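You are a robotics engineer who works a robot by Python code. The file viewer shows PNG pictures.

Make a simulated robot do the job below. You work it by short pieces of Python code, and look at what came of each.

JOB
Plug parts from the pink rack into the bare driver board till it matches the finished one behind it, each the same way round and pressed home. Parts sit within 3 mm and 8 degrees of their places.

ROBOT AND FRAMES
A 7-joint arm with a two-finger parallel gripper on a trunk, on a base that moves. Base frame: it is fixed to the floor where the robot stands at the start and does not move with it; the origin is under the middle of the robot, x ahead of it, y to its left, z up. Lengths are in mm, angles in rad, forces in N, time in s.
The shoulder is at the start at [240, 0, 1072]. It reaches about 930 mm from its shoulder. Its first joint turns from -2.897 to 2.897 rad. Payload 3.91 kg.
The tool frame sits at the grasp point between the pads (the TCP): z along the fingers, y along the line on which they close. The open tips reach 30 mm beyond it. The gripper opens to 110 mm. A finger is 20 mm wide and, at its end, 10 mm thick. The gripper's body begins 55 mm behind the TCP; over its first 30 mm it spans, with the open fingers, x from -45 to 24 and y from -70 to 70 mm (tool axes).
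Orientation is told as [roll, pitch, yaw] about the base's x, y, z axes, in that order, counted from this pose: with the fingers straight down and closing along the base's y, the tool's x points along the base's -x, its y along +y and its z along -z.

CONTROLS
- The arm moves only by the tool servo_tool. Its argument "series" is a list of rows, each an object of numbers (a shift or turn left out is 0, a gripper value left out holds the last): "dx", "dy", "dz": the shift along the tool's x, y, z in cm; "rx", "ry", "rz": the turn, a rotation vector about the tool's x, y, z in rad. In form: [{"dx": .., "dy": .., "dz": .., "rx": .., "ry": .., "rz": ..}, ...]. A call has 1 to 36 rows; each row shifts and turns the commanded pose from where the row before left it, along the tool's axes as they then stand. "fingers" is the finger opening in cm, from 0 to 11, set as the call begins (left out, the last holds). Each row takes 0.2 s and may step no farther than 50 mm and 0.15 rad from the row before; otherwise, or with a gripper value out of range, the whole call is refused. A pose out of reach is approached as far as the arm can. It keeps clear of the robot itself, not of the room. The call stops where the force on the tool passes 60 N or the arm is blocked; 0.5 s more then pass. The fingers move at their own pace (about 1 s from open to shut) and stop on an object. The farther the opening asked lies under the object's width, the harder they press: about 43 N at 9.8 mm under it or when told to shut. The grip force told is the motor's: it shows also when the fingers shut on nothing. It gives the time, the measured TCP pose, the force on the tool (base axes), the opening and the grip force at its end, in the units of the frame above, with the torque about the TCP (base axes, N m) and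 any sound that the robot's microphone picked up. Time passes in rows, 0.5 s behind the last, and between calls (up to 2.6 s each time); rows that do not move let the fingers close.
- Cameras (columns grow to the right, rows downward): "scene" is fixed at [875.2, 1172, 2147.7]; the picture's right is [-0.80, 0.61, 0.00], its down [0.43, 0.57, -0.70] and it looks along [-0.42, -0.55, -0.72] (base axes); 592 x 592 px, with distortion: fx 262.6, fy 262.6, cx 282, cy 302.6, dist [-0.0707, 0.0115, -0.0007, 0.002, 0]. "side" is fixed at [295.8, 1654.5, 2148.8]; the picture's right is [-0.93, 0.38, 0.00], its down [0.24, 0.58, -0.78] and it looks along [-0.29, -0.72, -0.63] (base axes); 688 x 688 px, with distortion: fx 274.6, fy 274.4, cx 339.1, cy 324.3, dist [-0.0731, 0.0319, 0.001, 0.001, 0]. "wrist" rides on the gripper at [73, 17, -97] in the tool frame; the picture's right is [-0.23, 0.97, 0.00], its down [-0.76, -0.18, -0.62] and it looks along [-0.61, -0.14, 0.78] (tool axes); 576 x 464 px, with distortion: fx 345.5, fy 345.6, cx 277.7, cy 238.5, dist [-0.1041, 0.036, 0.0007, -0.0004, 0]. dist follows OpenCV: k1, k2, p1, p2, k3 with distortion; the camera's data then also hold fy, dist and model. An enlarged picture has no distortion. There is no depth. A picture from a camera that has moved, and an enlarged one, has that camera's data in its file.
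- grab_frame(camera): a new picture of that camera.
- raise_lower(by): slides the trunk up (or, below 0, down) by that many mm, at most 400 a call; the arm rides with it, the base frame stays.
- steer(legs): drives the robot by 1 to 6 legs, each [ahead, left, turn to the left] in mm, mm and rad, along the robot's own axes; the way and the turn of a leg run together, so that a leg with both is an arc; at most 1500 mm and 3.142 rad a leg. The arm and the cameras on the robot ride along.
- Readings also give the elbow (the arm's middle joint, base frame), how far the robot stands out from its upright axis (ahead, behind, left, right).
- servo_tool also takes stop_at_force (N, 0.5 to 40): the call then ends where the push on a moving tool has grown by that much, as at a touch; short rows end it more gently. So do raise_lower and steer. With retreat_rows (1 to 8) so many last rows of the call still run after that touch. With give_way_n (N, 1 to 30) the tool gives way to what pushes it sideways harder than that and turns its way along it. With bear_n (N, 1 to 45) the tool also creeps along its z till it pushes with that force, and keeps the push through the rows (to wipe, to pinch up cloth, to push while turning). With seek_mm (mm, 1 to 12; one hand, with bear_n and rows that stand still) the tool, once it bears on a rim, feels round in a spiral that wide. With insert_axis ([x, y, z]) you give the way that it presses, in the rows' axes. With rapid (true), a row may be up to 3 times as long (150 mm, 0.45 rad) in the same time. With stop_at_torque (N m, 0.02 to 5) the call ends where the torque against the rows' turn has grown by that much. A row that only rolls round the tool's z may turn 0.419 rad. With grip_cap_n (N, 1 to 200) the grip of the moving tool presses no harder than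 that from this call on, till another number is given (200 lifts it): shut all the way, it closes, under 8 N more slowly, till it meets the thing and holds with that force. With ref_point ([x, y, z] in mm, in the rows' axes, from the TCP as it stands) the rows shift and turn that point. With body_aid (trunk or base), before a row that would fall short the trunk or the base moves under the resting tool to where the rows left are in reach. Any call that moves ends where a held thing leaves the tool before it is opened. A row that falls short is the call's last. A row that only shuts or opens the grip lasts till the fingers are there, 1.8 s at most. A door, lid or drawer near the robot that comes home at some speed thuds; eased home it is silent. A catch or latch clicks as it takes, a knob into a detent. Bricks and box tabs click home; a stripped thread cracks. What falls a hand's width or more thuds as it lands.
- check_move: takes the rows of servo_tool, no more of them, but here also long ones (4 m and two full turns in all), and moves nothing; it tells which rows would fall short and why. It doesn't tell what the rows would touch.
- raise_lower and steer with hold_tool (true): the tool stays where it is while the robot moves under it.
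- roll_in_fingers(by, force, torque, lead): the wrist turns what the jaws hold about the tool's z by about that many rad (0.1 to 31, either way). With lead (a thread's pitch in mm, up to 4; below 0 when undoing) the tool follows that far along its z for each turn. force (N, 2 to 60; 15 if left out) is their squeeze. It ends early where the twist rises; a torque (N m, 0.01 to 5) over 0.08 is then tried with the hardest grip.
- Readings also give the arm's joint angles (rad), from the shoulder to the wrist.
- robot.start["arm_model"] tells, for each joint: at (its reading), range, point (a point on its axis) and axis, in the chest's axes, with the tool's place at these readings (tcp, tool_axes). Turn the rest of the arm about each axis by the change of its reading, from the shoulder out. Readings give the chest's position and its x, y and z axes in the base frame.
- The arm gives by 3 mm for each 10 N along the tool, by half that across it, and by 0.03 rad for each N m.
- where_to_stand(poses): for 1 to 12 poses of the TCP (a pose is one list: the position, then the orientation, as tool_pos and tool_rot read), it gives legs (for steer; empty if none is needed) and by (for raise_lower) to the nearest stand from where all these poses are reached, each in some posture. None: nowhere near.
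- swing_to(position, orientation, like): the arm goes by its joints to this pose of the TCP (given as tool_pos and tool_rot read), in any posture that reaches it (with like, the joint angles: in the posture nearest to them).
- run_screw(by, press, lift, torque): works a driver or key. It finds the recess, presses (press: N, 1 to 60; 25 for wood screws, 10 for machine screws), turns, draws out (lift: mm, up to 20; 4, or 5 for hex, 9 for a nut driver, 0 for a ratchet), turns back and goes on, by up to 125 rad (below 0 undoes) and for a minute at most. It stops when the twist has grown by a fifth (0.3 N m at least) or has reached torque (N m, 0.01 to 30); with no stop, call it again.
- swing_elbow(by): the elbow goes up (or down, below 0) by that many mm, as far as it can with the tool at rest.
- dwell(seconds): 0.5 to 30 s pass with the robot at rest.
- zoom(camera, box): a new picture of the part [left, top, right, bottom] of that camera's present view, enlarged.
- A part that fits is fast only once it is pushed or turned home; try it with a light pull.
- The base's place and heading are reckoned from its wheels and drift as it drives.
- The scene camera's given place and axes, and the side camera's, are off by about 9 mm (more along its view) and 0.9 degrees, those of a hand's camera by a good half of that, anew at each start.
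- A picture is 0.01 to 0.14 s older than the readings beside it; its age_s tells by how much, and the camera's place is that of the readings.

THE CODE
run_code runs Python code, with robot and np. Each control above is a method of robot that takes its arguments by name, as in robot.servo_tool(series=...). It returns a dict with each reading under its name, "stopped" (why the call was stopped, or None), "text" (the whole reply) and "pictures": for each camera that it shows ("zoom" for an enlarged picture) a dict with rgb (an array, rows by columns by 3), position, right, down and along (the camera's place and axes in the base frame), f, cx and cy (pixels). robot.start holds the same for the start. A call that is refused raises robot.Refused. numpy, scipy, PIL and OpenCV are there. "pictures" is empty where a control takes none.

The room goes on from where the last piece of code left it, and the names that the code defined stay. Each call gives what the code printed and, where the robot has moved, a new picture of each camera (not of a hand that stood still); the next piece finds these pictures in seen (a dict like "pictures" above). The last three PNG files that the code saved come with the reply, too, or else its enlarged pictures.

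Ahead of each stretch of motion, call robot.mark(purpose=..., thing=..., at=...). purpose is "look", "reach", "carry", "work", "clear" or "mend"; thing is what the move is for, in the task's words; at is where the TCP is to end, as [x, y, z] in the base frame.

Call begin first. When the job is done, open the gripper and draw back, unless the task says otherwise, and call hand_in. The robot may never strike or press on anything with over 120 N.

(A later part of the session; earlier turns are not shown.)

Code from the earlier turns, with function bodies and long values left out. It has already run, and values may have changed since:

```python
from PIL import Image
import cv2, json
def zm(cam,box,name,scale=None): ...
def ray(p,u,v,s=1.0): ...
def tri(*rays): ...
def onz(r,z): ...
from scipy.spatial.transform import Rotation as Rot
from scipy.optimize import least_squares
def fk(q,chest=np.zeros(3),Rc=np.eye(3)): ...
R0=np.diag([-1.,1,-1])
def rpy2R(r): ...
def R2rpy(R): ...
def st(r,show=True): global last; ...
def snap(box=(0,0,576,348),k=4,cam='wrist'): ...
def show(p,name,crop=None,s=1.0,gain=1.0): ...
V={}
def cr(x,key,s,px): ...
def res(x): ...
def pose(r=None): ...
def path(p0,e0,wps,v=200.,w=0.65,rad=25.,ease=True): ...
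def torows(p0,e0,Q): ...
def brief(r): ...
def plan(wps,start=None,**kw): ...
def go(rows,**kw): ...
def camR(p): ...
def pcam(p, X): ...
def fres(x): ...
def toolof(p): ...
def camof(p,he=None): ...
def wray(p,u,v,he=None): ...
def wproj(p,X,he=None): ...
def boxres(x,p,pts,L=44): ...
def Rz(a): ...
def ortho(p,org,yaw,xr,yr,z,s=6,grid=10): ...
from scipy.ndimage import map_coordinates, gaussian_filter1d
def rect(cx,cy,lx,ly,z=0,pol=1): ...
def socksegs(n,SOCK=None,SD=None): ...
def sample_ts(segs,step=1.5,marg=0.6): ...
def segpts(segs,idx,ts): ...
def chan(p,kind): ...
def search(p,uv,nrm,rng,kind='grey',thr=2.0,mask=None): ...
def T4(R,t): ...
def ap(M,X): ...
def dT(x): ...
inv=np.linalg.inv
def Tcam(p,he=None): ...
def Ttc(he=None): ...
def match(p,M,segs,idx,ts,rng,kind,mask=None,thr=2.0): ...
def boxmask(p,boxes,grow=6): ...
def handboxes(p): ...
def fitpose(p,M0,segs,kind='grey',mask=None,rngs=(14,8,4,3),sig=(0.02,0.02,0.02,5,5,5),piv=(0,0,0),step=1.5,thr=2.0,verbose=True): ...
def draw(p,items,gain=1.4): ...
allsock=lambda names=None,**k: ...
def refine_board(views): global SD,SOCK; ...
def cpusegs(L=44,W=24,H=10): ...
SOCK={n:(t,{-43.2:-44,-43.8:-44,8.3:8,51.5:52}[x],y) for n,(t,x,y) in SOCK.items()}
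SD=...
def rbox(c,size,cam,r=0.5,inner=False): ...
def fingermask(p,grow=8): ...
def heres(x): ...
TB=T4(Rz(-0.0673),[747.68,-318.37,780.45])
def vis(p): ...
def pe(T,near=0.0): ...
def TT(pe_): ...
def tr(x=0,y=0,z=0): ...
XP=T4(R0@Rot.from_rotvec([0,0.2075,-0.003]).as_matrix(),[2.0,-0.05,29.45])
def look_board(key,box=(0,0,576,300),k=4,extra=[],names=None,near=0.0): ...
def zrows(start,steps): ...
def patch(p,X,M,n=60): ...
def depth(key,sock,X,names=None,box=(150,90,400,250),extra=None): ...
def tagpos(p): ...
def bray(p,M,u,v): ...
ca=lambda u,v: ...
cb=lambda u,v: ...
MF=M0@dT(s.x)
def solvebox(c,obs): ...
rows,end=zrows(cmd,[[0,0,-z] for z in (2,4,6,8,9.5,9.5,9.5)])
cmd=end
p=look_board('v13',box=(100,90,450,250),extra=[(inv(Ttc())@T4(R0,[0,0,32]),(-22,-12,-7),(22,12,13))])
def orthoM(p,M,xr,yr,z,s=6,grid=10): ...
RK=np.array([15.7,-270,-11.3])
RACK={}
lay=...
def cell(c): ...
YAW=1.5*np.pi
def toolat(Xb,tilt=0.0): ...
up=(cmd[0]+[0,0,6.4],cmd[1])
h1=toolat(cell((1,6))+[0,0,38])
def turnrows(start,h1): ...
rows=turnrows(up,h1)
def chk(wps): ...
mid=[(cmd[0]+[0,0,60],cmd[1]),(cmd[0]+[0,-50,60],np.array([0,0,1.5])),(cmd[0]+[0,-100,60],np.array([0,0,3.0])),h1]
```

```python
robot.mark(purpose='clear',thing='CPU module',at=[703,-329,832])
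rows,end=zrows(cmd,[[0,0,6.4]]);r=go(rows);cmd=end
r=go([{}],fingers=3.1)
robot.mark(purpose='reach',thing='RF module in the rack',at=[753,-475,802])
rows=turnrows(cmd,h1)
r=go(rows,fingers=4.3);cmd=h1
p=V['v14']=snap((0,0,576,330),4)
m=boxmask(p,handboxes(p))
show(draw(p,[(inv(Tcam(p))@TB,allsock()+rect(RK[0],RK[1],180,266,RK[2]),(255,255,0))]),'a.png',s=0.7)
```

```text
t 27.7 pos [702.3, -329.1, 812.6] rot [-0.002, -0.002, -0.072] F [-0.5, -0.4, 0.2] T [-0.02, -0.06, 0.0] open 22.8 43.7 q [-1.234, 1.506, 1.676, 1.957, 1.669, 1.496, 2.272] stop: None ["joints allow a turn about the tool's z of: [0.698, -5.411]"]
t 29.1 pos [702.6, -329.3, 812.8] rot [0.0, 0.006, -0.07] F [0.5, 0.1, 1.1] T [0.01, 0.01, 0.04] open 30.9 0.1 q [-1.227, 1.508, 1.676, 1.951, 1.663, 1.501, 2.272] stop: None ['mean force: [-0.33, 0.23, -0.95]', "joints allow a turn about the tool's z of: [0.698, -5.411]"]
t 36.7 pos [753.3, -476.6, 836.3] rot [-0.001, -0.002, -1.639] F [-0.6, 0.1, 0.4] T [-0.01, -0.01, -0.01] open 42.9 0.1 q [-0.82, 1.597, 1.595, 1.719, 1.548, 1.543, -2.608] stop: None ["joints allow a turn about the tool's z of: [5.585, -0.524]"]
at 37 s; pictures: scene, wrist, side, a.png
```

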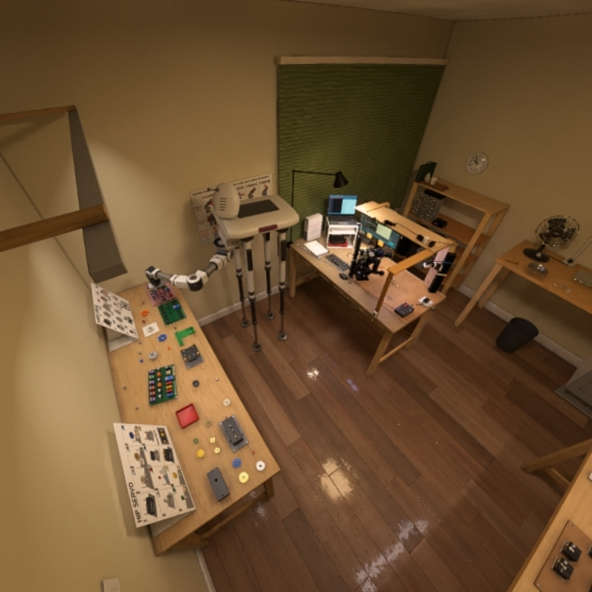

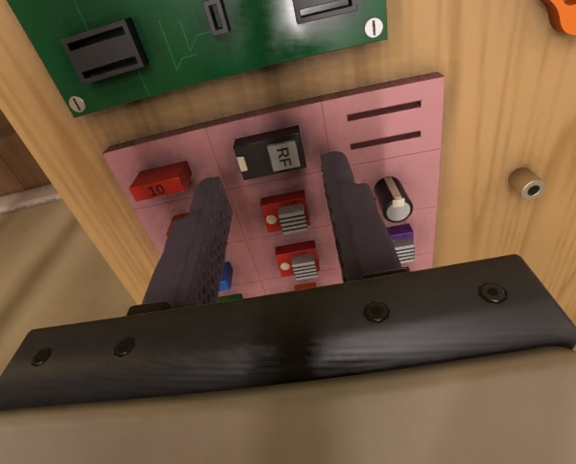

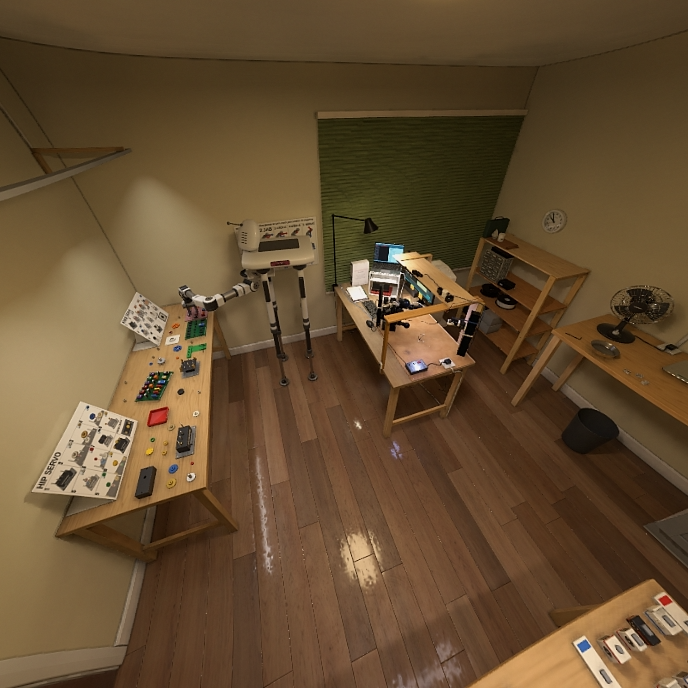

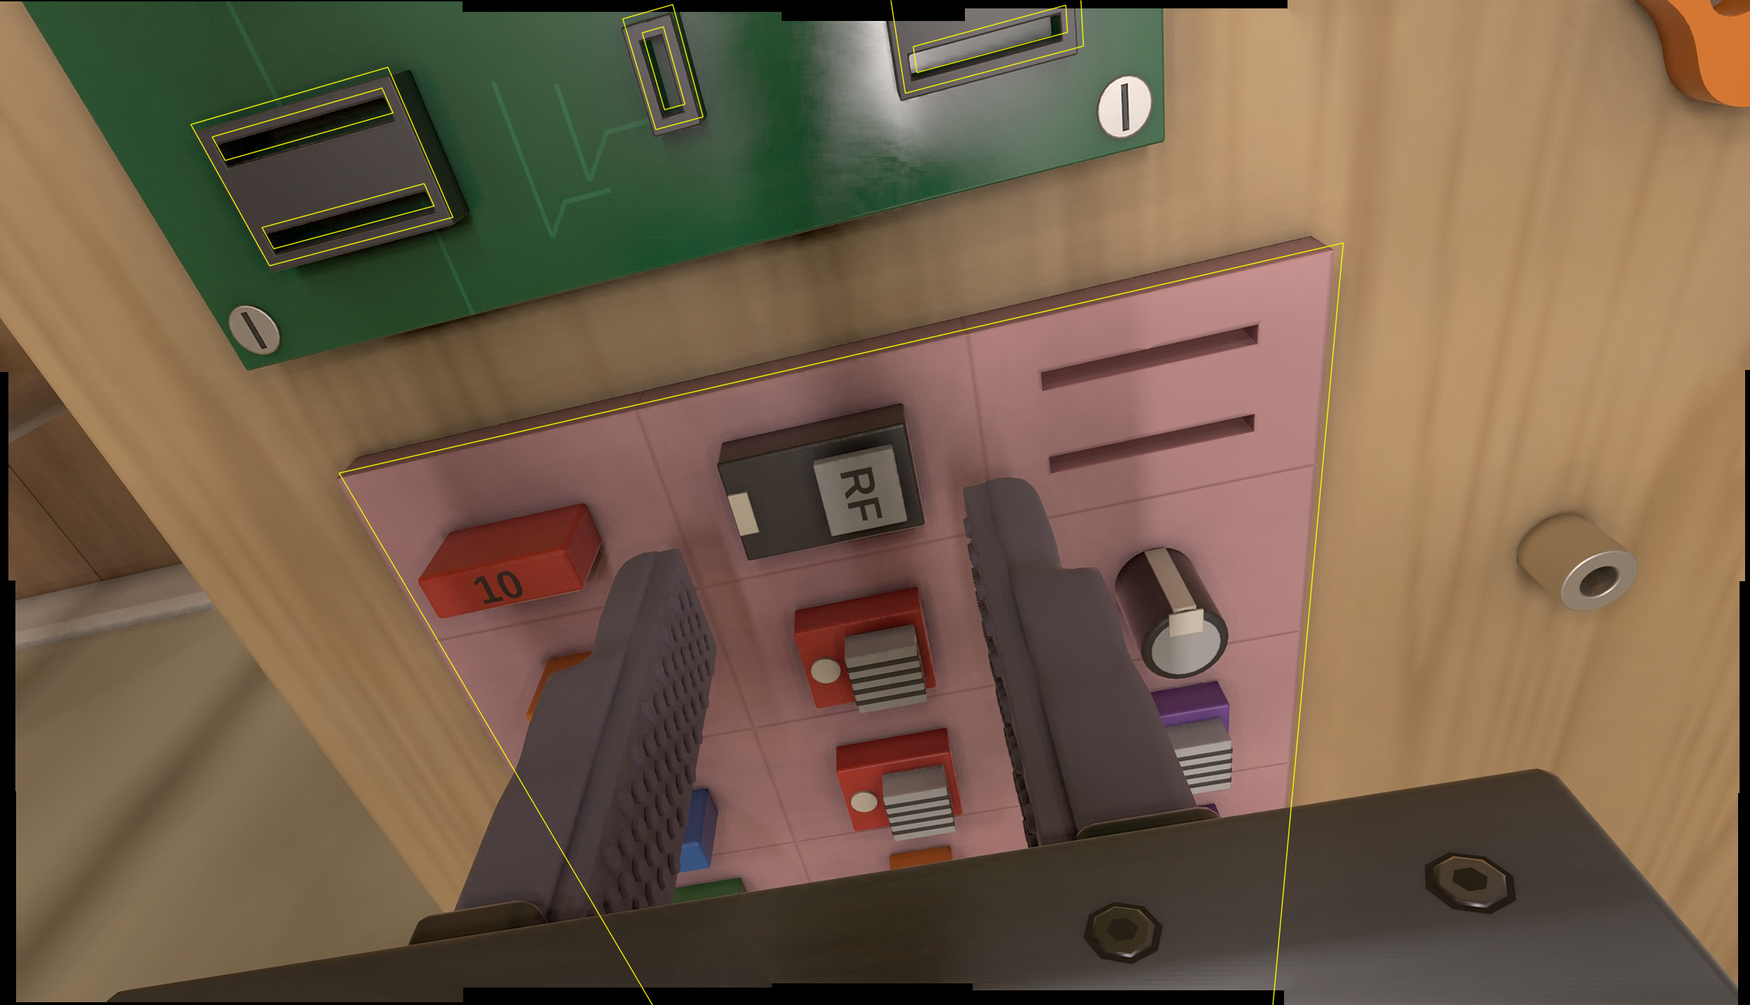

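```python
G=dict(bx=156.,by=230.,rkx=15.7,rky=-270.,rkz=-11.3,gap_r=0.0,gap_b=0.3,r=0.5,
 rfL=34.,rfW=20.,rfH=10.,imuL=22.,imuW=20.,imuH=10.,cpuL=44.,cpuW=24.,cpuH=10.,fuseL=29.,fuseW=8.5,fuseH=19.,relayL=15.6,relayW=20.,relayH=20.,drvL=25.,drvW=20.,drvH=9.5,
 lab=14.,labH=2.,rflabx=8.,imulabx=2.,cpulabx=13.,hsx=4.,hsL=13.,hsW=14.,hsH=18.,dotx=-7.,dotr=3.,dotz=0.4,capR=7.5,capH=25.,capr=1.0,discR=6.,discz=0.2,ctagL=6.,ctagW=5.,ctagy=5.5,ctagz=0.6,strW=4.,strY=8.)
def circ(cx,cy,z,r,a0=0,a1=2*np.pi,n=20):
    a=np.linspace(a0,a1,n+1);P=np.stack([cx+r*np.cos(a),cy+r*np.sin(a),0*a+z],1);return [[P[i],P[i+1]] for i in range(n)]
def rbox_fixed(c,size,cam,r,cam0,size0):
    c=np.array(c,float);h=np.array(size)/2.;h0=np.array(size0)/2.;out=[];cam=np.array(cam)-c
    for ax in range(3):
        i,j=[a for a in range(3) if a!=ax]
        for si in(-1,1):
            for sj in(-1,1):
                vi=si*cam0[i]>h0[i];vj=sj*cam0[j]>h0[j]
                if vi==vj: continue
                q=np.zeros(3);q[i]=si*(h[i]-r);q[j]=sj*(h[j]-r)
                d=cam-q;n=np.zeros(3);n[i]=-d[j];n[j]=d[i];n/=np.linalg.norm(n)
                if n[i]*si+n[j]*sj<0:n=-n
                a=q+r*n;b=a.copy();a[ax]=-h[ax]+r;b[ax]=h[ax]-r;out.append([a+c,b+c])
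    return out
def partgeo(t,cam,g=None,g0=None):
    """edge groups [(segs, own box index)] and boxes, in the part's frame (origin: middle of the underside)"""
    g=g or G;g0=g0 or g;F=[];B=[];cam=np.array(cam,float)
    if t=='cap':
        R,H,rr=g['capR'],g['capH'],g['capr'];az=np.arctan2(cam[1],cam[0]);dist=np.hypot(*cam[:2]);da=np.arccos(min(0.99,R/dist))
        F.append(([[(R*np.cos(az+s*da),R*np.sin(az+s*da),1.5),(R*np.cos(az+s*da),R*np.sin(az+s*da),H-1.5)] for s in(-1,1)],0))
        F.append((circ(0,0,H+g['discz'],g['discR'],np.pi/2+0.75,2.5*np.pi-0.75,16),0))
        F.append((rect(0,g['ctagy'],g['ctagL'],g['ctagW'],H+g['ctagz']),0))
        if cam[1]>25: F.append(([[(s*g['strW']/2,g['strY'],2),(s*g['strW']/2,g['strY'],H-3)] for s in(-1,1)],0))
        B=[((-R*.9,-R*.9,0),(R*.9,R*.9,H))];return F,B
    L,W,H=[g[t+k] for k in'LWH'];s0=[g0[t+k] for k in'LWH']
    F.append((rbox_fixed((0,0,H/2),(L,W,H),cam,g['r'],cam-[0,0,s0[2]/2],s0),0));B.append(((-L/2,-W/2,0),(L/2,W/2,H)))
    if t in('rf','imu','cpu'):
        x=g[t+'labx'];a=g['lab'];F.append((rect(x,0,a,a,H+g['labH']),1));B.append(((x-a/2,-a/2,H),(x+a/2,a/2,H+g['labH'])))
    if t=='drv':
        x=g['hsx'];a=g['hsL'];b=g['hsW'];F.append((rect(x,0,a,b,g['hsH']),1));B.append(((x-a/2,-b/2,H),(x+a/2,b/2,g['hsH'])))
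        F.append((circ(g['dotx'],0,H+g['dotz'],g['dotr'],n=10),0))
    return F,B
def ptype(n): return 'drv' if n.startswith('drv') else 'fuse' if n.startswith('fuse') else n
def cellg(c,g): return np.array([g['rkx']+60*(c[0]-1),g['rky']+38*(c[1]-3),g['rkz']])
def shift(segs,o): return (np.array(segs,float)+o).tolist()
def scene(cam,state,g=None,g0=None):
    """state: dict(rack={cell:name}, board={socket}, fin=bool). gives groups (segs, kind, owner) and boxes (owner, lo, hi)"""
    g=g or G;g0=g0 or g;F=[];B=[]
    def addpart(t,o,o0,name):
        f,b=partgeo(t,cam-o0,g,g0)
        for s,k in f: F.append((shift(s,o),'rgb',(name,k)))
        for k,(lo,hi) in enumerate(b): B.append(((name,k),np.array(lo)+o,np.array(hi)+o))
    F.append((rect(0,0,g['bx'],g['by'],-8),'rgb','pcb'))
    for n,(t,x,y) in SOCK.items():
        a,b=SD[t][:2];B.append((n,np.array([x-a/2,y-b/2,-8]),np.array([x+a/2,y+b/2,0])))
        if n in state['board']:
            addpart(t,np.array([x,y,g['gap_b']]),np.array([x,y,0.]),n+'p')
            F.append((rect(x,y,a,b,-8),'rgb','foot'))
        else: F.append((socksegs(n),'grey',n))
    if not state.get('fin'):
        F.append((rect(g['rkx'],g['rky'],180,266,g['rkz']),'rgb','rack'))
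        F.append(([[(g['rkx']+s,g['rky']-133,g['rkz']),(g['rkx']+s,g['rky']+133,g['rkz'])] for s in(-30,30)]+[[(g['rkx']-90,g['rky']+s,g['rkz']),(g['rkx']+90,g['rky']+s,g['rkz'])] for s in(-95,-57,-19,19,57,95)],'ridge','rack'))
        for i in range(3):
            for j in range(7):
                o=cellg((i,j),g);t=ptype(lay[i][j] or 'cpu')
                if (i,j) in state['rack']: addpart(t,o+[0,0,g['gap_r']],cellg((i,j),g0),(i,j))
                else: F.append((shift(socksegs('x',SOCK={'x':(t,0,0)})[4:],o),'grey','rack'))
    return F,B
def hit(cam,X,lo,hi):
    d=cam-X
    with np.errstate(divide='ignore',invalid='ignore'):
        t0=(lo-X)/d;t1=(hi-X)/d
    tn=np.minimum(t0,t1).max(1);tf=np.maximum(t0,t1).min(1);return (tn<tf)&(tf>2e-3)&(tn<1)
def flat(F):
    segs=[];kind=[];own=[]
    for s,k,o in F: segs+=list(s);kind+=[k]*len(s);own+=[o]*len(s)
    return np.array(segs,float),np.array(kind),own
def visible(cam,X,ownS,B,infl=0.5):
    ok=np.ones(len(X),bool)
    for o,lo,hi in B:
        same=np.array([a==o for a in ownS]);below=X[:,2]>=hi[2]-0.7
        isfoot=np.array([a=='foot' for a in ownS])&isinstance(o,str)
        h=np.where(isfoot,hit(cam,X,lo+0.05,hi-0.05),hit(cam,X,lo-infl*np.array([1,1,0]),hi+infl*np.array([1,1,0])))
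        ok&=~(h&~same&~below)
    return ok
def ridge(p,uv,nrm,rng,thr=1.0):
    C=chan(p,'grey')[...,0];d=np.arange(-rng-4,rng+4.01,0.5);tan=np.stack([-nrm[:,1],nrm[:,0]],1);prof=0
    for k in (-4,-2,0,2,4):
        P=uv[:,None,:]+k*tan[:,None,:]+d[None,:,None]*nrm[:,None,:];prof=prof+map_coordinates(C,[P[...,1],P[...,0]],order=1,mode='nearest')/5
    g=np.minimum(prof[:,:-16],prof[:,16:])-prof[:,8:-8];g2=(prof[:,:-16]+prof[:,16:])/2-prof[:,8:-8];d=d[8:-8]
    j=np.clip(np.argmax(g,1),1,len(d)-2);i=np.arange(len(uv));a,b,c=g2[i,j-1],g2[i,j],g2[i,j+1];den=np.minimum(a-2*b+c,-1e-6)
    off=d[j]+0.5*np.clip(0.5*(a-c)/den,-1,1);return uv+off[:,None]*nrm,(g[i,j]>thr)&(g[i,j]<25)
def matchF(p,M,F,B,rng,mask=None,step=1.5):
    segs,kind,own=flat(F);idx,ts=sample_ts(segs,step,0.35);X,D=segpts(segs,idx,ts);Xc=ap(M,X)
    uv=pcam(p,Xc);H,W=p['rgb'].shape[:2];k=(Xc[:,2]>20)&(uv[:,0]>0)&(uv[:,0]<W)&(uv[:,1]>0)&(uv[:,1]<H)
    idx,ts,X,D,uv=idx[k],ts[k],X[k],D[k],uv[k]
    k=visible(inv(M)[:3,3],X,[own[i] for i in idx],B);idx,ts,X,D,uv=idx[k],ts[k],X[k],D[k],uv[k]
    t=pcam(p,ap(M,X+0.1*D))-uv;t/=np.linalg.norm(t,axis=1)[:,None];nrm=np.stack([t[:,1],-t[:,0]],1)
    q=uv.copy();ok=np.zeros(len(uv),bool)
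    for kd in('grey','rgb','ridge'):
        s=kind[idx]==kd
        if not s.any(): continue
        if kd=='ridge':
            q[s],o=ridge(p,uv[s],nrm[s],rng);_,o2=search(p,uv[s],nrm[s],rng,'rgb',-1,mask);ui=uv[s].round().astype(int).clip(0,[W-1,H-1]);ok[s]=o&p['_valid'][ui[:,1],ui[:,0]]&(~mask[ui[:,1],ui[:,0]] if mask is not None else True)
        else: q[s],ok[s]=search(p,uv[s],nrm[s],rng,kd,2.0,mask)
    return dict(idx=idx[ok],ts=ts[ok],X=X[ok],q=q[ok],n=nrm[ok],own=[own[i] for i in idx[ok]],uv=uv[ok])
def rob(e,sc): return np.sign(e)*np.sqrt(np.log1p((e/sc)**2))/2
def fitF(p,M0,getF,mask=None,rngs=(14,8,4,3),sig=(0.01,0.01,0.01,3,3,3),piv=(0,0,0),step=1.5,verbose=True,x0=None):
    x=np.zeros(6) if x0 is None else np.array(x0,float);Pv=T4(np.eye(3),piv);mk=lambda x:M0@Pv@dT(x)@inv(Pv)
    for rng in rngs:
        F,B=getF(inv(mk(x))[:3,3]);m=matchF(p,mk(x),F,B,rng,mask,step);sc=max(0.7,rng/5)
        er=lambda x:((pcam(p,ap(mk(x),m['X']))-m['q'])*m['n']).sum(1)
        s=least_squares(lambda x:np.r_[rob(er(x),sc),x/np.array(sig)],x,x_scale=[.01,.01,.01,1,1,1]);x=s.x
    e=er(x);info=dict(n=len(e),inl=int((abs(e)<1.2).sum()),med=float(np.median(abs(e))) if len(e) else 9,x=x,m=m,e=e,cov=inv(s.jac.T@s.jac))
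    if verbose: print('  fit n',info['n'],'inl',info['inl'],'med',round(info['med'],2),'x',x*[1e3,1e3,1e3,1,1,1])
    return mk(x),info
def drawm(p,infos,gain=1.4):
    im=(255*(p['rgb']/255.)**(1/gain)).astype(np.uint8).copy()
    for info,col in infos:
        for q,n,e in zip(info['m']['q'],info['m']['n'],info['e']):
            u=q+n*e;cv2.circle(im,(int(u[0]*16),int(u[1]*16)),24,col if abs(e)<1.2 else (255,0,255),-1,cv2.LINE_AA,4)
    return im
S0=dict(rack=dict(RACK),board=set());S1=dict(rack=dict(RACK),board={'CPU'});SF=dict(rack={},board=set(SOCK),fin=True)
V['v5']['MB']=MF;V['v14']['MB']=inv(Tcam(V['v14']))@TB
for k,s_ in(('v1',S0),('v5',SF),('v6',S0),('v7',S0),('v14',S1)):
    p=V[k];p['S']=s_;p['m']=boxmask(p,handboxes(p)+([(inv(Ttc())@XP,(-22,-12,-7),(22,12,13))] if k in('v5','v6','v7') else []))
    p['MB2'],p['I']=fitF(p,p['MB'],lambda c:scene(c,s_),p['m'],rngs=(20,12,6,4) if k=='v14' else (6,4,3),piv=(0,-150,0) if k=='v14' else (0,0,0))
show(drawm(V['v14'],[(V['v14']['I'],(255,255,0))]),'a.png',(450,300,2000,1300))
show(drawm(V['v5'],[(V['v5']['I'],(255,255,0))]),'b.png',(700,250,1780,1080),s=1.4)
```

```text
fit n 3562 inl 3358 med 0.29 x [-0.88  2.09 -0.29 -0.2   0.02 -0.05]
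  fit n 1244 inl 1043 med 0.52 x [-0.21  9.17  0.86 -0.13 -0.27 -0.1 ]
  fit n 2616 inl 2051 med 0.49 x [-2.5   2.25 -2.48 -0.06 -0.07  0.05]
  fit n 1229 inl 935 med 0.51 x [-1.84 -2.16 -1.53  0.03  0.    0.12]
  fit n 1069 inl 747 med 0.49 x [-0.56 -1.1   1.82 -1.48 -0.9  -0.24]
at 37 s; pictures: a.png, b.png
```

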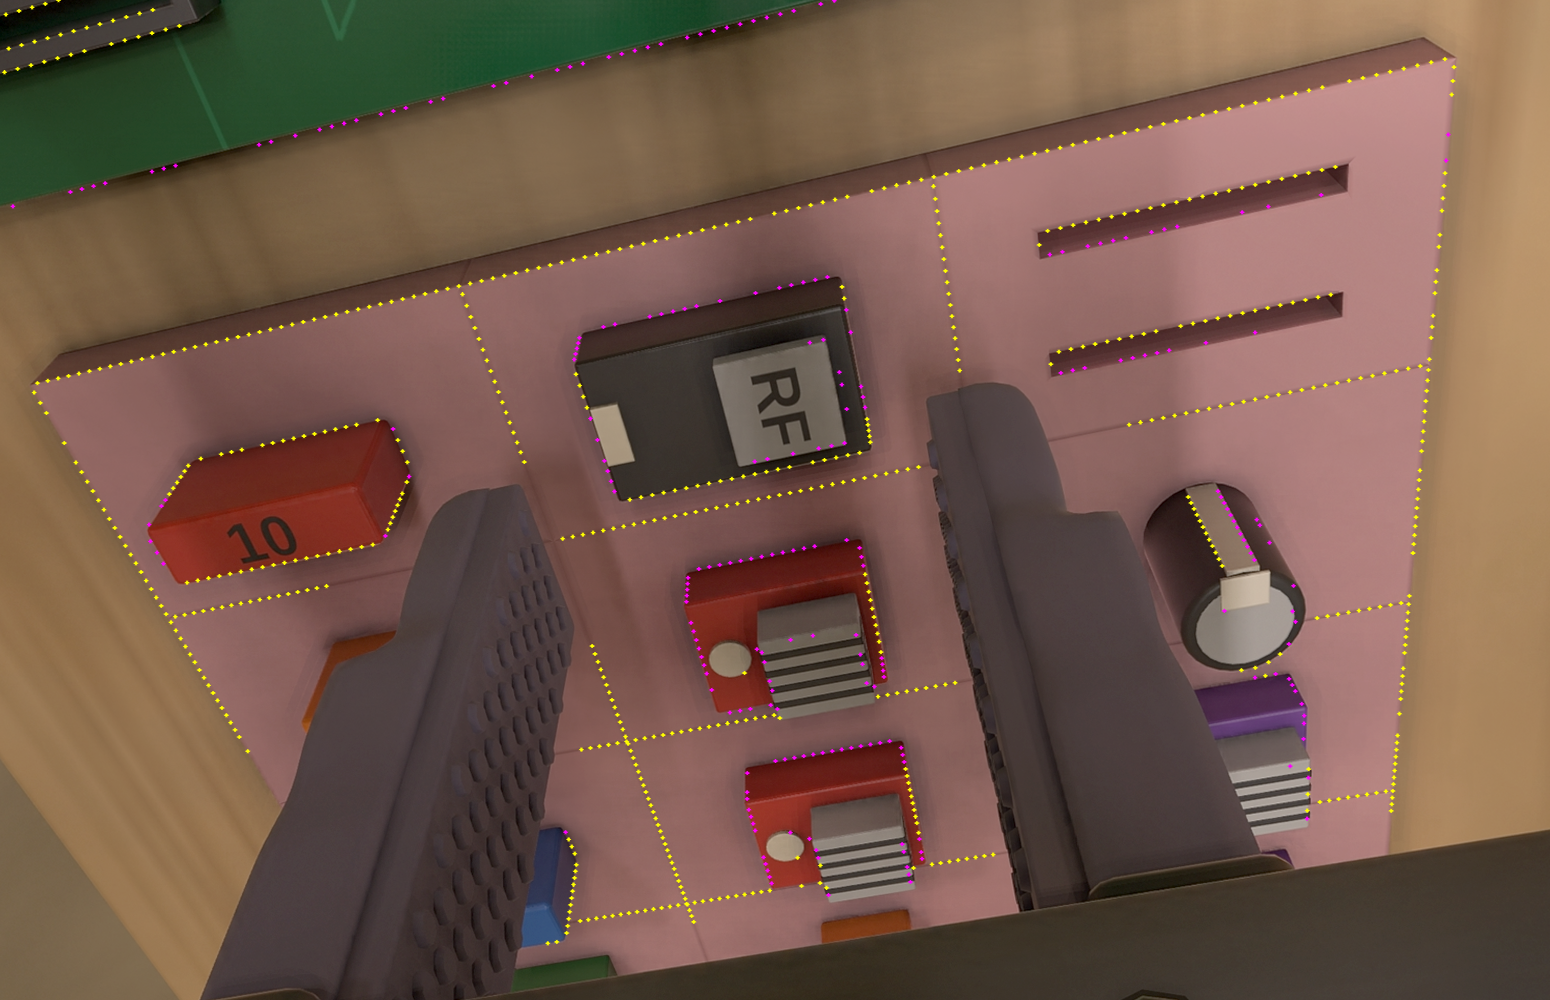

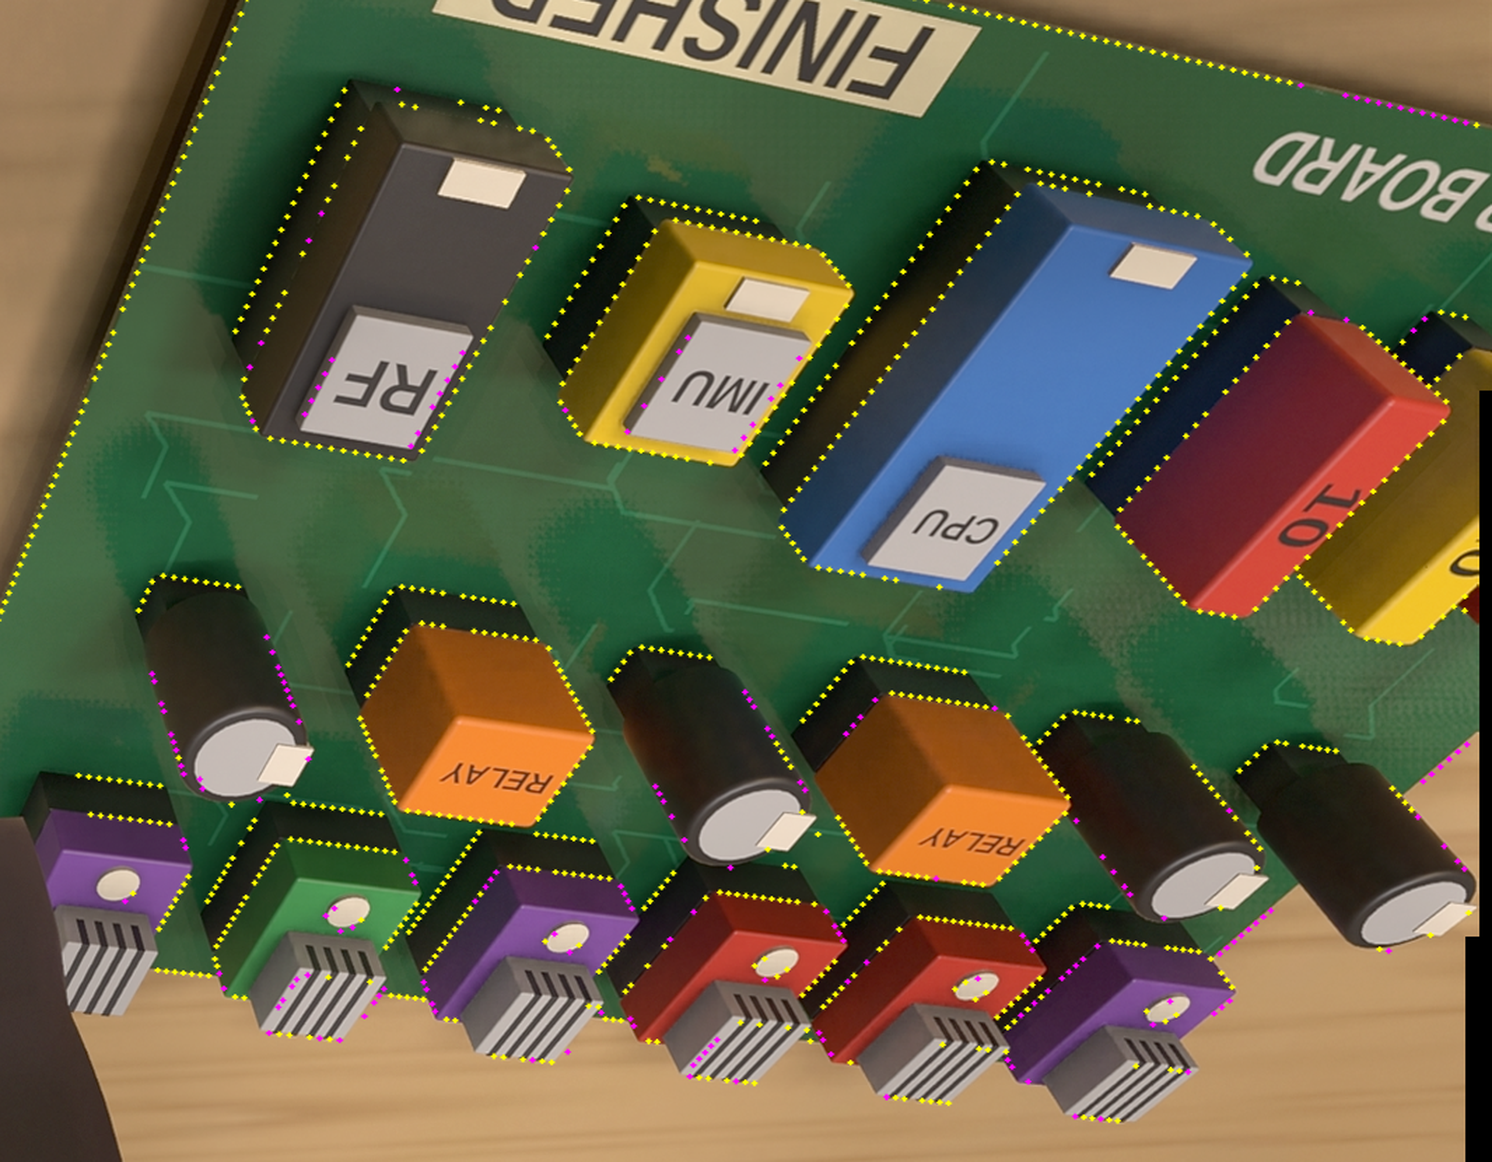

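```python
show(V['v14'],'a.png',(1000,550,1780,1050),s=2,gain=1.4)
show(V['v6'],'b.png',(220,740,800,1160),s=2.5,gain=1.4)
```

```text
at 37 s; pictures: a.png, b.png
```

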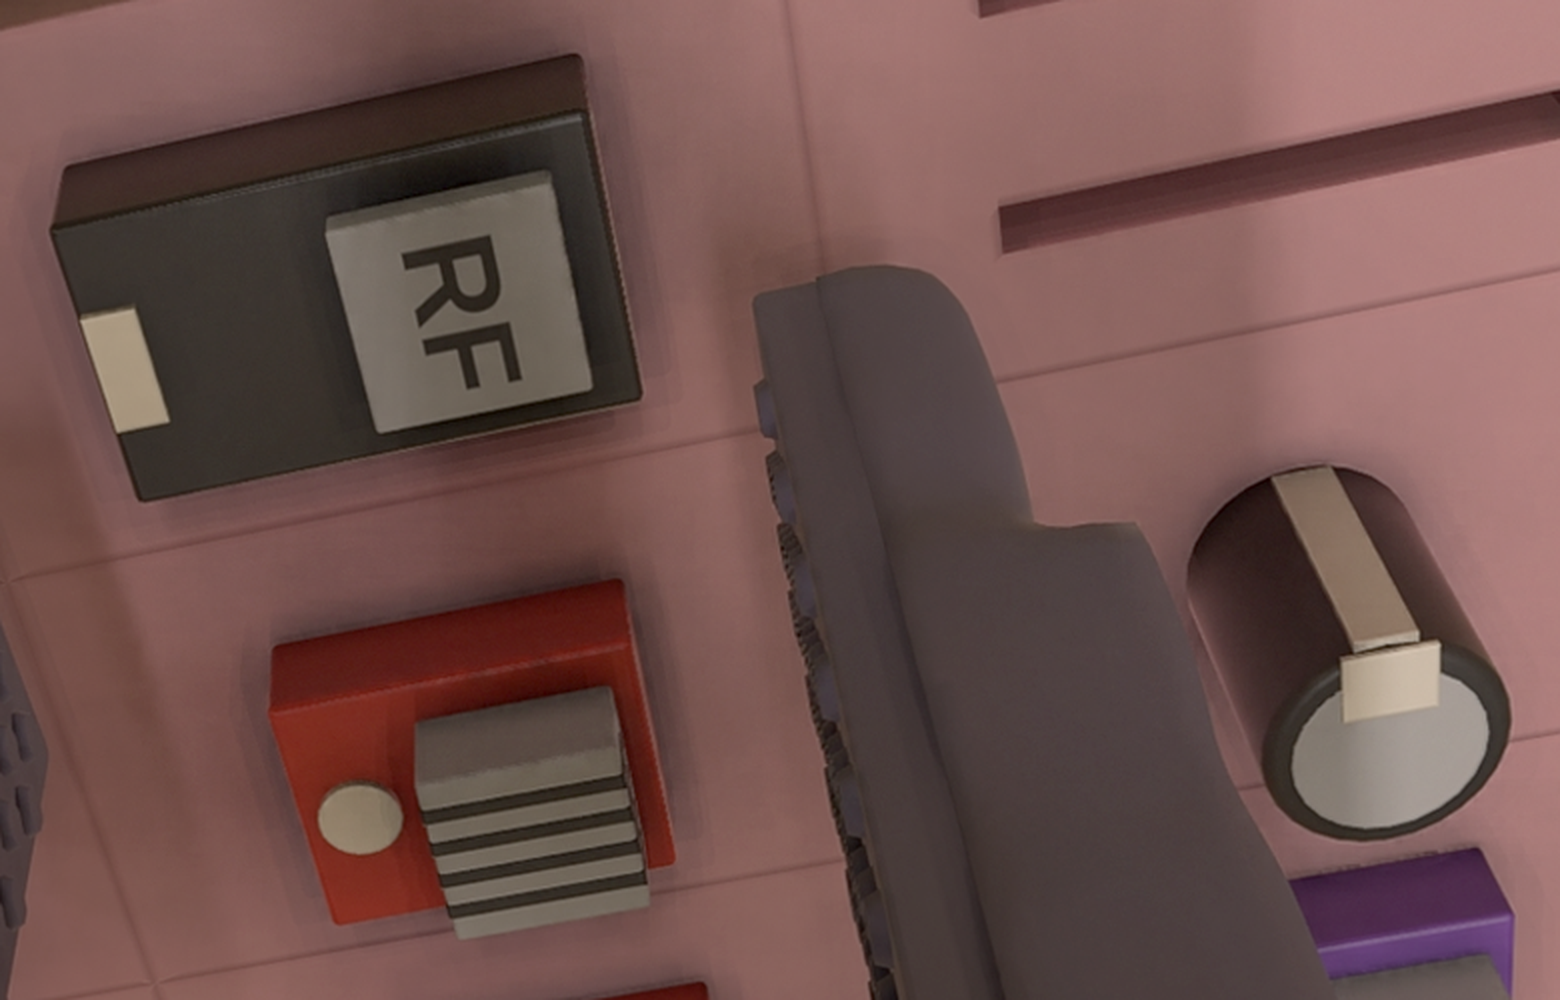

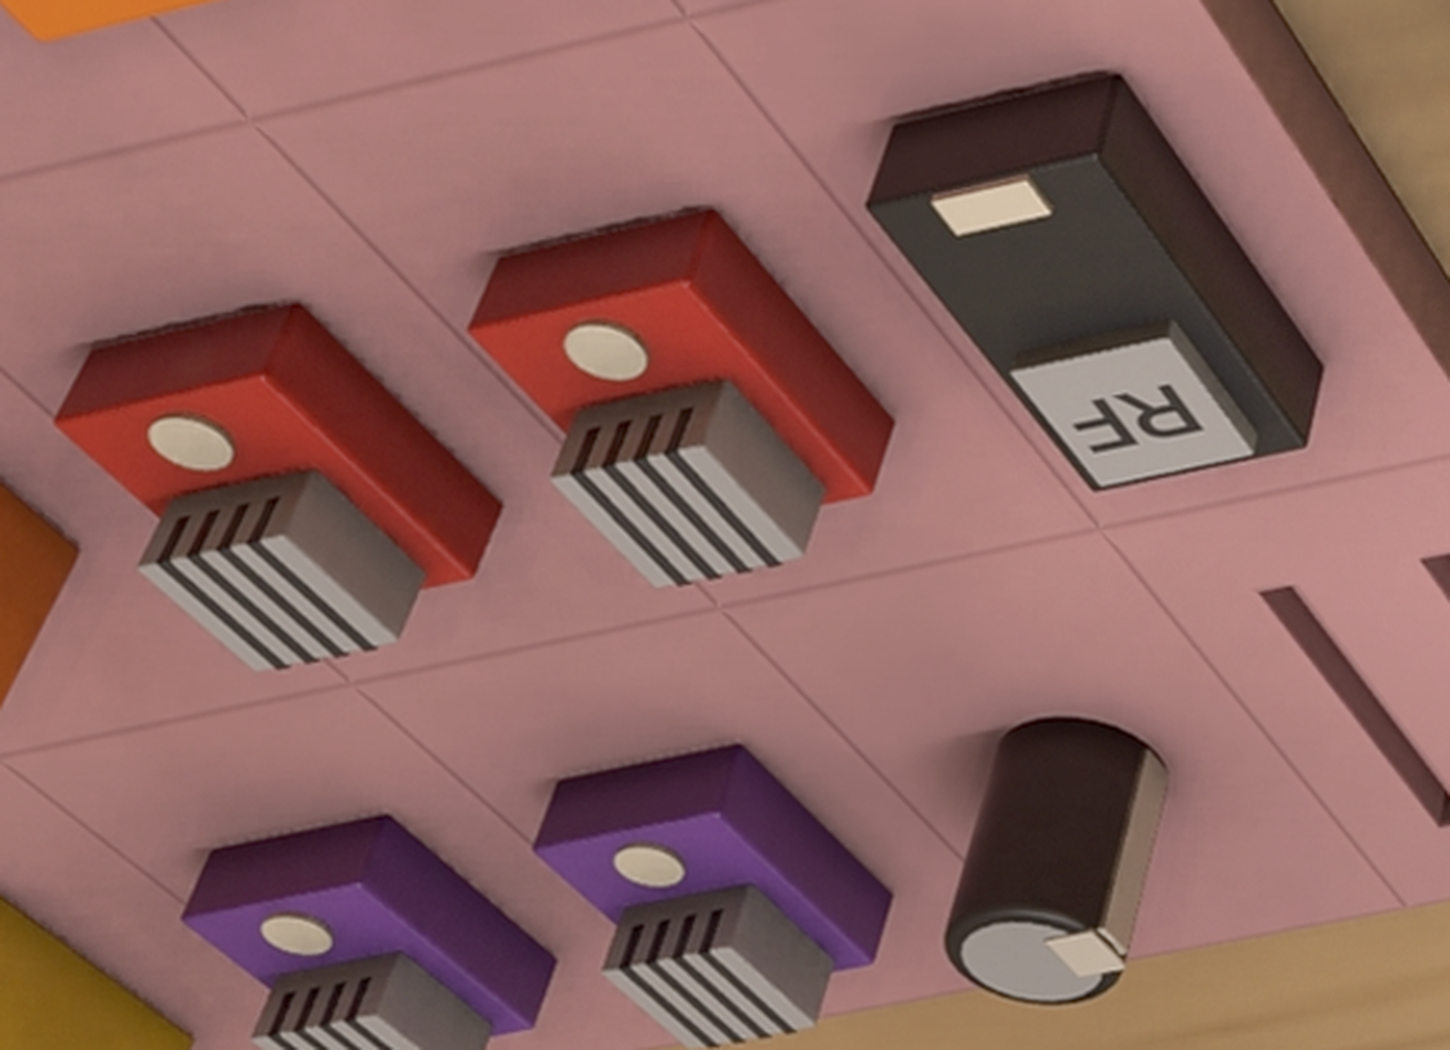

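```python
c14=lambda u,v:(1000+(u+.5)/2-.5,550+(v+.5)/2-.5); c6=lambda u,v:(220+(u+.5)/2.5-.5,740+(v+.5)/2.5-.5)
for n,c,a,b in [('lab-+',(1,6),(327,231),(1168,337)),('lab++',(1,6),(551,184),(1252,454)),('lab+-',(1,6),(593,389),(1100,487)),('lab--',(1,6),(378,434),(1010,370)),('tag++',(1,6),(135,307),(1051,213)),('tag+-',(1,6),(169,422),(956,237)),('tag-+',(1,6),(81,318),(1028,179)),('rf top-+',(1,6),(54,229),(1096,154)),('rf top+-',(1,6),(641,399),(1093,492)),
 ('hs-+',(1,5),(417,785),(700,444)),('hs++',(1,5),(623,743),(805,553)),('hs+-',(1,5),(649,904),(657,586)),('hs--',(1,5),(459,939),(552,474)),('hsfoot',(1,5),(415,722),(722,381)),('dot',(1,5),(360,818),(606,352)),('drv top-+',(1,5),(272,713),(688,282)),('drv top++',(1,5),(631,645),(870,493)),('drv bot++',(1,5),(622,579),(894,422)),('drv bot-+',(1,5),(274,648),(712,208)),
 ('ctag-+',(2,5),(1342,658),(1095,929)),('ctag++',(2,5),(1441,641),(1126,967)),('ctag+-',(2,5),(1440,704),(1078,976)),('ctag--',(2,5),(1344,723),(1046,938)),('disc',(2,5),(1391,748),(1033,960)),('str++',(2,5),(1419,633),(1128,955)),('strfoot++',(2,5),(1332,466),(1168,768))]:
    X,e=tri(bray(V['v14'],V['v14']['MB2'],*c14(*a)),bray(V['v6'],V['v6']['MB2'],*c6(*b)));print(n,X-cell(c),round(e[0],2))
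```

```text
lab-+ [ 0.25  6.73 12.22] 0.07
lab++ [14.09  6.7  12.39] 0.09
lab+- [14.12 -7.1  12.51] 0.07
lab-- [ 0.16 -7.2  12.22] 0.03
tag++ [-12.87   3.82  10.64] 0.08
tag+- [-12.9   -4.14  11.04] 0.09
tag-+ [-16.38   3.88  10.56] 0.03
rf top-+ [-16.5    9.46   9.52] 0.06
rf top+- [16.89 -9.87  9.84] 0.09
hs-+ [-2.78  6.47 16.63] 0.07
hs++ [11.48  6.29 15.96] 0.07
hs+- [10.95 -6.91 16.84] 0.01
hs-- [-2.77 -7.08 16.51] 0.15
hsfoot [-2.86  6.62  9.51] 0.27
dot [-8.43 -0.1   9.87] 0.06
drv top-+ [-12.51   9.52   8.76] 0.09
drv top++ [13.02  9.26  8.56] 0.03
drv bot++ [12.94  9.49  0.24] 0.03
drv bot-+ [-12.72   9.39   0.22] 0.02
ctag-+ [-2.77  7.88 23.39] 0.08
ctag++ [ 3.28  7.7  23.47] 0.04
ctag+- [ 3.25  2.85 23.48] 0.06
ctag-- [-2.7   2.84 23.32] 0.12
disc [ 0.31 -0.19 23.04] 0.0
str++ [ 2.02  8.48 23.16] 0.03
strfoot++ [2.49 7.66 0.29] 0.1
at 37 s; pictures: none, as the robot has not moved
```

```python
G.update(rflabx=7.,cpulabx=12.,imulabx=1.,labH=2.3,hsx=4.,hsL=14.,hsW=14.,hsH=16.6,drvL=26.,drvW=19.6,drvH=9.,dotx=-8.5,dotz=0.8,capH=23.,discz=0.05,ctagz=0.4,strY=8.2,rkx=15.9,rky=-270.1,capR=7.8)
def BA(keys,rng,fixed=('capr','capH'),fixr=None):
    names=[k for k in G if k not in fixed];g0=dict(G);ms=[]
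    for k in keys:
        p=V[k];cam=inv(p['MB2'])[:3,3];F,B=scene(cam,p['S'],g0,g0);ms.append((matchF(p,p['MB2'],F,B,rng,p['m'],2.0),cam))
    # linearise the model points in the sizes
    J=[]
    for k,(m,cam) in zip(keys,ms):
        js=[]
        for n in names:
            g=dict(g0);g[n]+=0.05;segs=flat(scene(cam,V[k]['S'],g,g0)[0])[0];js.append((segpts(segs,m['idx'],m['ts'])[0]-m['X'])/0.05)
        J.append(np.array(js))
    n=len(names)
    def errs(x):
        return [((pcam(V[k],ap(V[k]['MB2']@dT(x[n+6*j:n+6*j+6]),m['X']+np.tensordot(x[:n],J[j],1)))-m['q'])*m['n']).sum(1) for j,(k,(m,cam)) in enumerate(zip(keys,ms))]
    s=least_squares(lambda x:np.r_[rob(np.concatenate(errs(x)),max(0.6,rng/5)),x[:n]/0.7],np.zeros(n+6*len(keys)),x_scale='jac',max_nfev=40)
    for i,nm in enumerate(names): G[nm]=g0[nm]+s.x[i]
    print([ (k,len(e),round(float(np.median(abs(e))),2)) for k,e in zip(keys,errs(s.x))])
    for j,k in enumerate(keys): V[k]['MB2']=V[k]['MB2']@dT(s.x[n+6*j:n+6*j+6])
keys=['v1','v5','v6','v7','v14']
for rng in (6,4,3): BA(keys,rng)
print({k:round(float(v),2) for k,v in G.items()})
for k in keys:
    p=V[k];p['MB2'],p['I']=fitF(p,p['MB2'],lambda c:scene(c,p['S']),p['m'],rngs=(3,))
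    W=Tcam(p)@p['MB2'];print(k,W[:3,3],Rot.from_matrix(W[:3,:3]).as_rotvec()*1e3)
show(drawm(V['v14'],[(V['v14']['I'],(255,255,0))]),'a.png',(450,300,2000,1300))
```

```text
[('v1', 2795, 0.29), ('v5', 1200, 0.26), ('v6', 2245, 0.29), ('v7', 1104, 0.41), ('v14', 890, 0.41)]
[('v1', 2785, 0.27), ('v5', 1195, 0.22), ('v6', 2214, 0.24), ('v7', 1136, 0.4), ('v14', 941, 0.36)]
[('v1', 2713, 0.25), ('v5', 1202, 0.2), ('v6', 2200, 0.21), ('v7', 1120, 0.39), ('v14', 933, 0.35)]
{'bx': 155.75, 'by': 229.0, 'rkx': 15.02, 'rky': -269.92, 'rkz': -10.48, 'gap_r': 0.21, 'gap_b': 0.65, 'r': 0.44, 'rfL': 33.72, 'rfW': 19.81, 'rfH': 9.86, 'imuL': 21.91, 'imuW': 19.88, 'imuH': 9.95, 'cpuL': 43.83, 'cpuW': 24.09, 'cpuH': 9.81, 'fuseL': 28.61, 'fuseW': 8.54, 'fuseH': 18.77, 'relayL': 15.56, 'relayW': 19.61, 'relayH': 19.83, 'drvL': 25.78, 'drvW': 19.8, 'drvH': 8.96, 'lab': 13.98, 'labH': 2.41, 'rflabx': 7.02, 'imulabx': 0.97, 'cpulabx': 12.04, 'hsx': 4.05, 'hsL': 13.96, 'hsW': 13.88, 'hsH': 16.77, 'dotx': -8.49, 'dotr': 3.17, 'dotz': 0.88, 'capR': 7.87, 'capH': 23.0, 'capr': 1.0, 'discR': 6.3, 'discz': 0.1, 'ctagL': 6.09, 'ctagW': 4.83, 'ctagy': 5.47, 'ctagz': 0.46, 'strW': 4.21, 'strY': 8.14}
  fit n 3641 inl 3496 med 0.25 x [ 0.01  0.08  0.08 -0.02 -0.    0.  ]
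v1 [ 748.74 -314.29  780.78] [  0.26   1.15 -67.25]
  fit n 1545 inl 1460 med 0.2 x [ 0.02 -0.03  0.01  0.01  0.   -0.  ]
v5 [1004.56  202.65  780.41] [  -1.95    2.15 -292.46]
  fit n 2935 inl 2823 med 0.2 x [-0.03  0.11 -0.01 -0.    0.   -0.  ]
v6 [ 747.65 -318.39  780.48] [ -0.07   2.05 -67.67]
  fit n 1527 inl 1396 med 0.39 x [-0.04  0.   -0.04 -0.    0.01 -0.  ]
v7 [ 747.32 -319.37  780.68] [ -0.97   1.28 -68.34]
  fit n 1222 inl 1077 med 0.34 x [-0.11 -0.07 -0.01 -0.01 -0.   -0.03]
v14 [ 746.73 -319.29  779.38] [ -0.17   0.01 -66.16]
at 37 s; pictures: a.png
```

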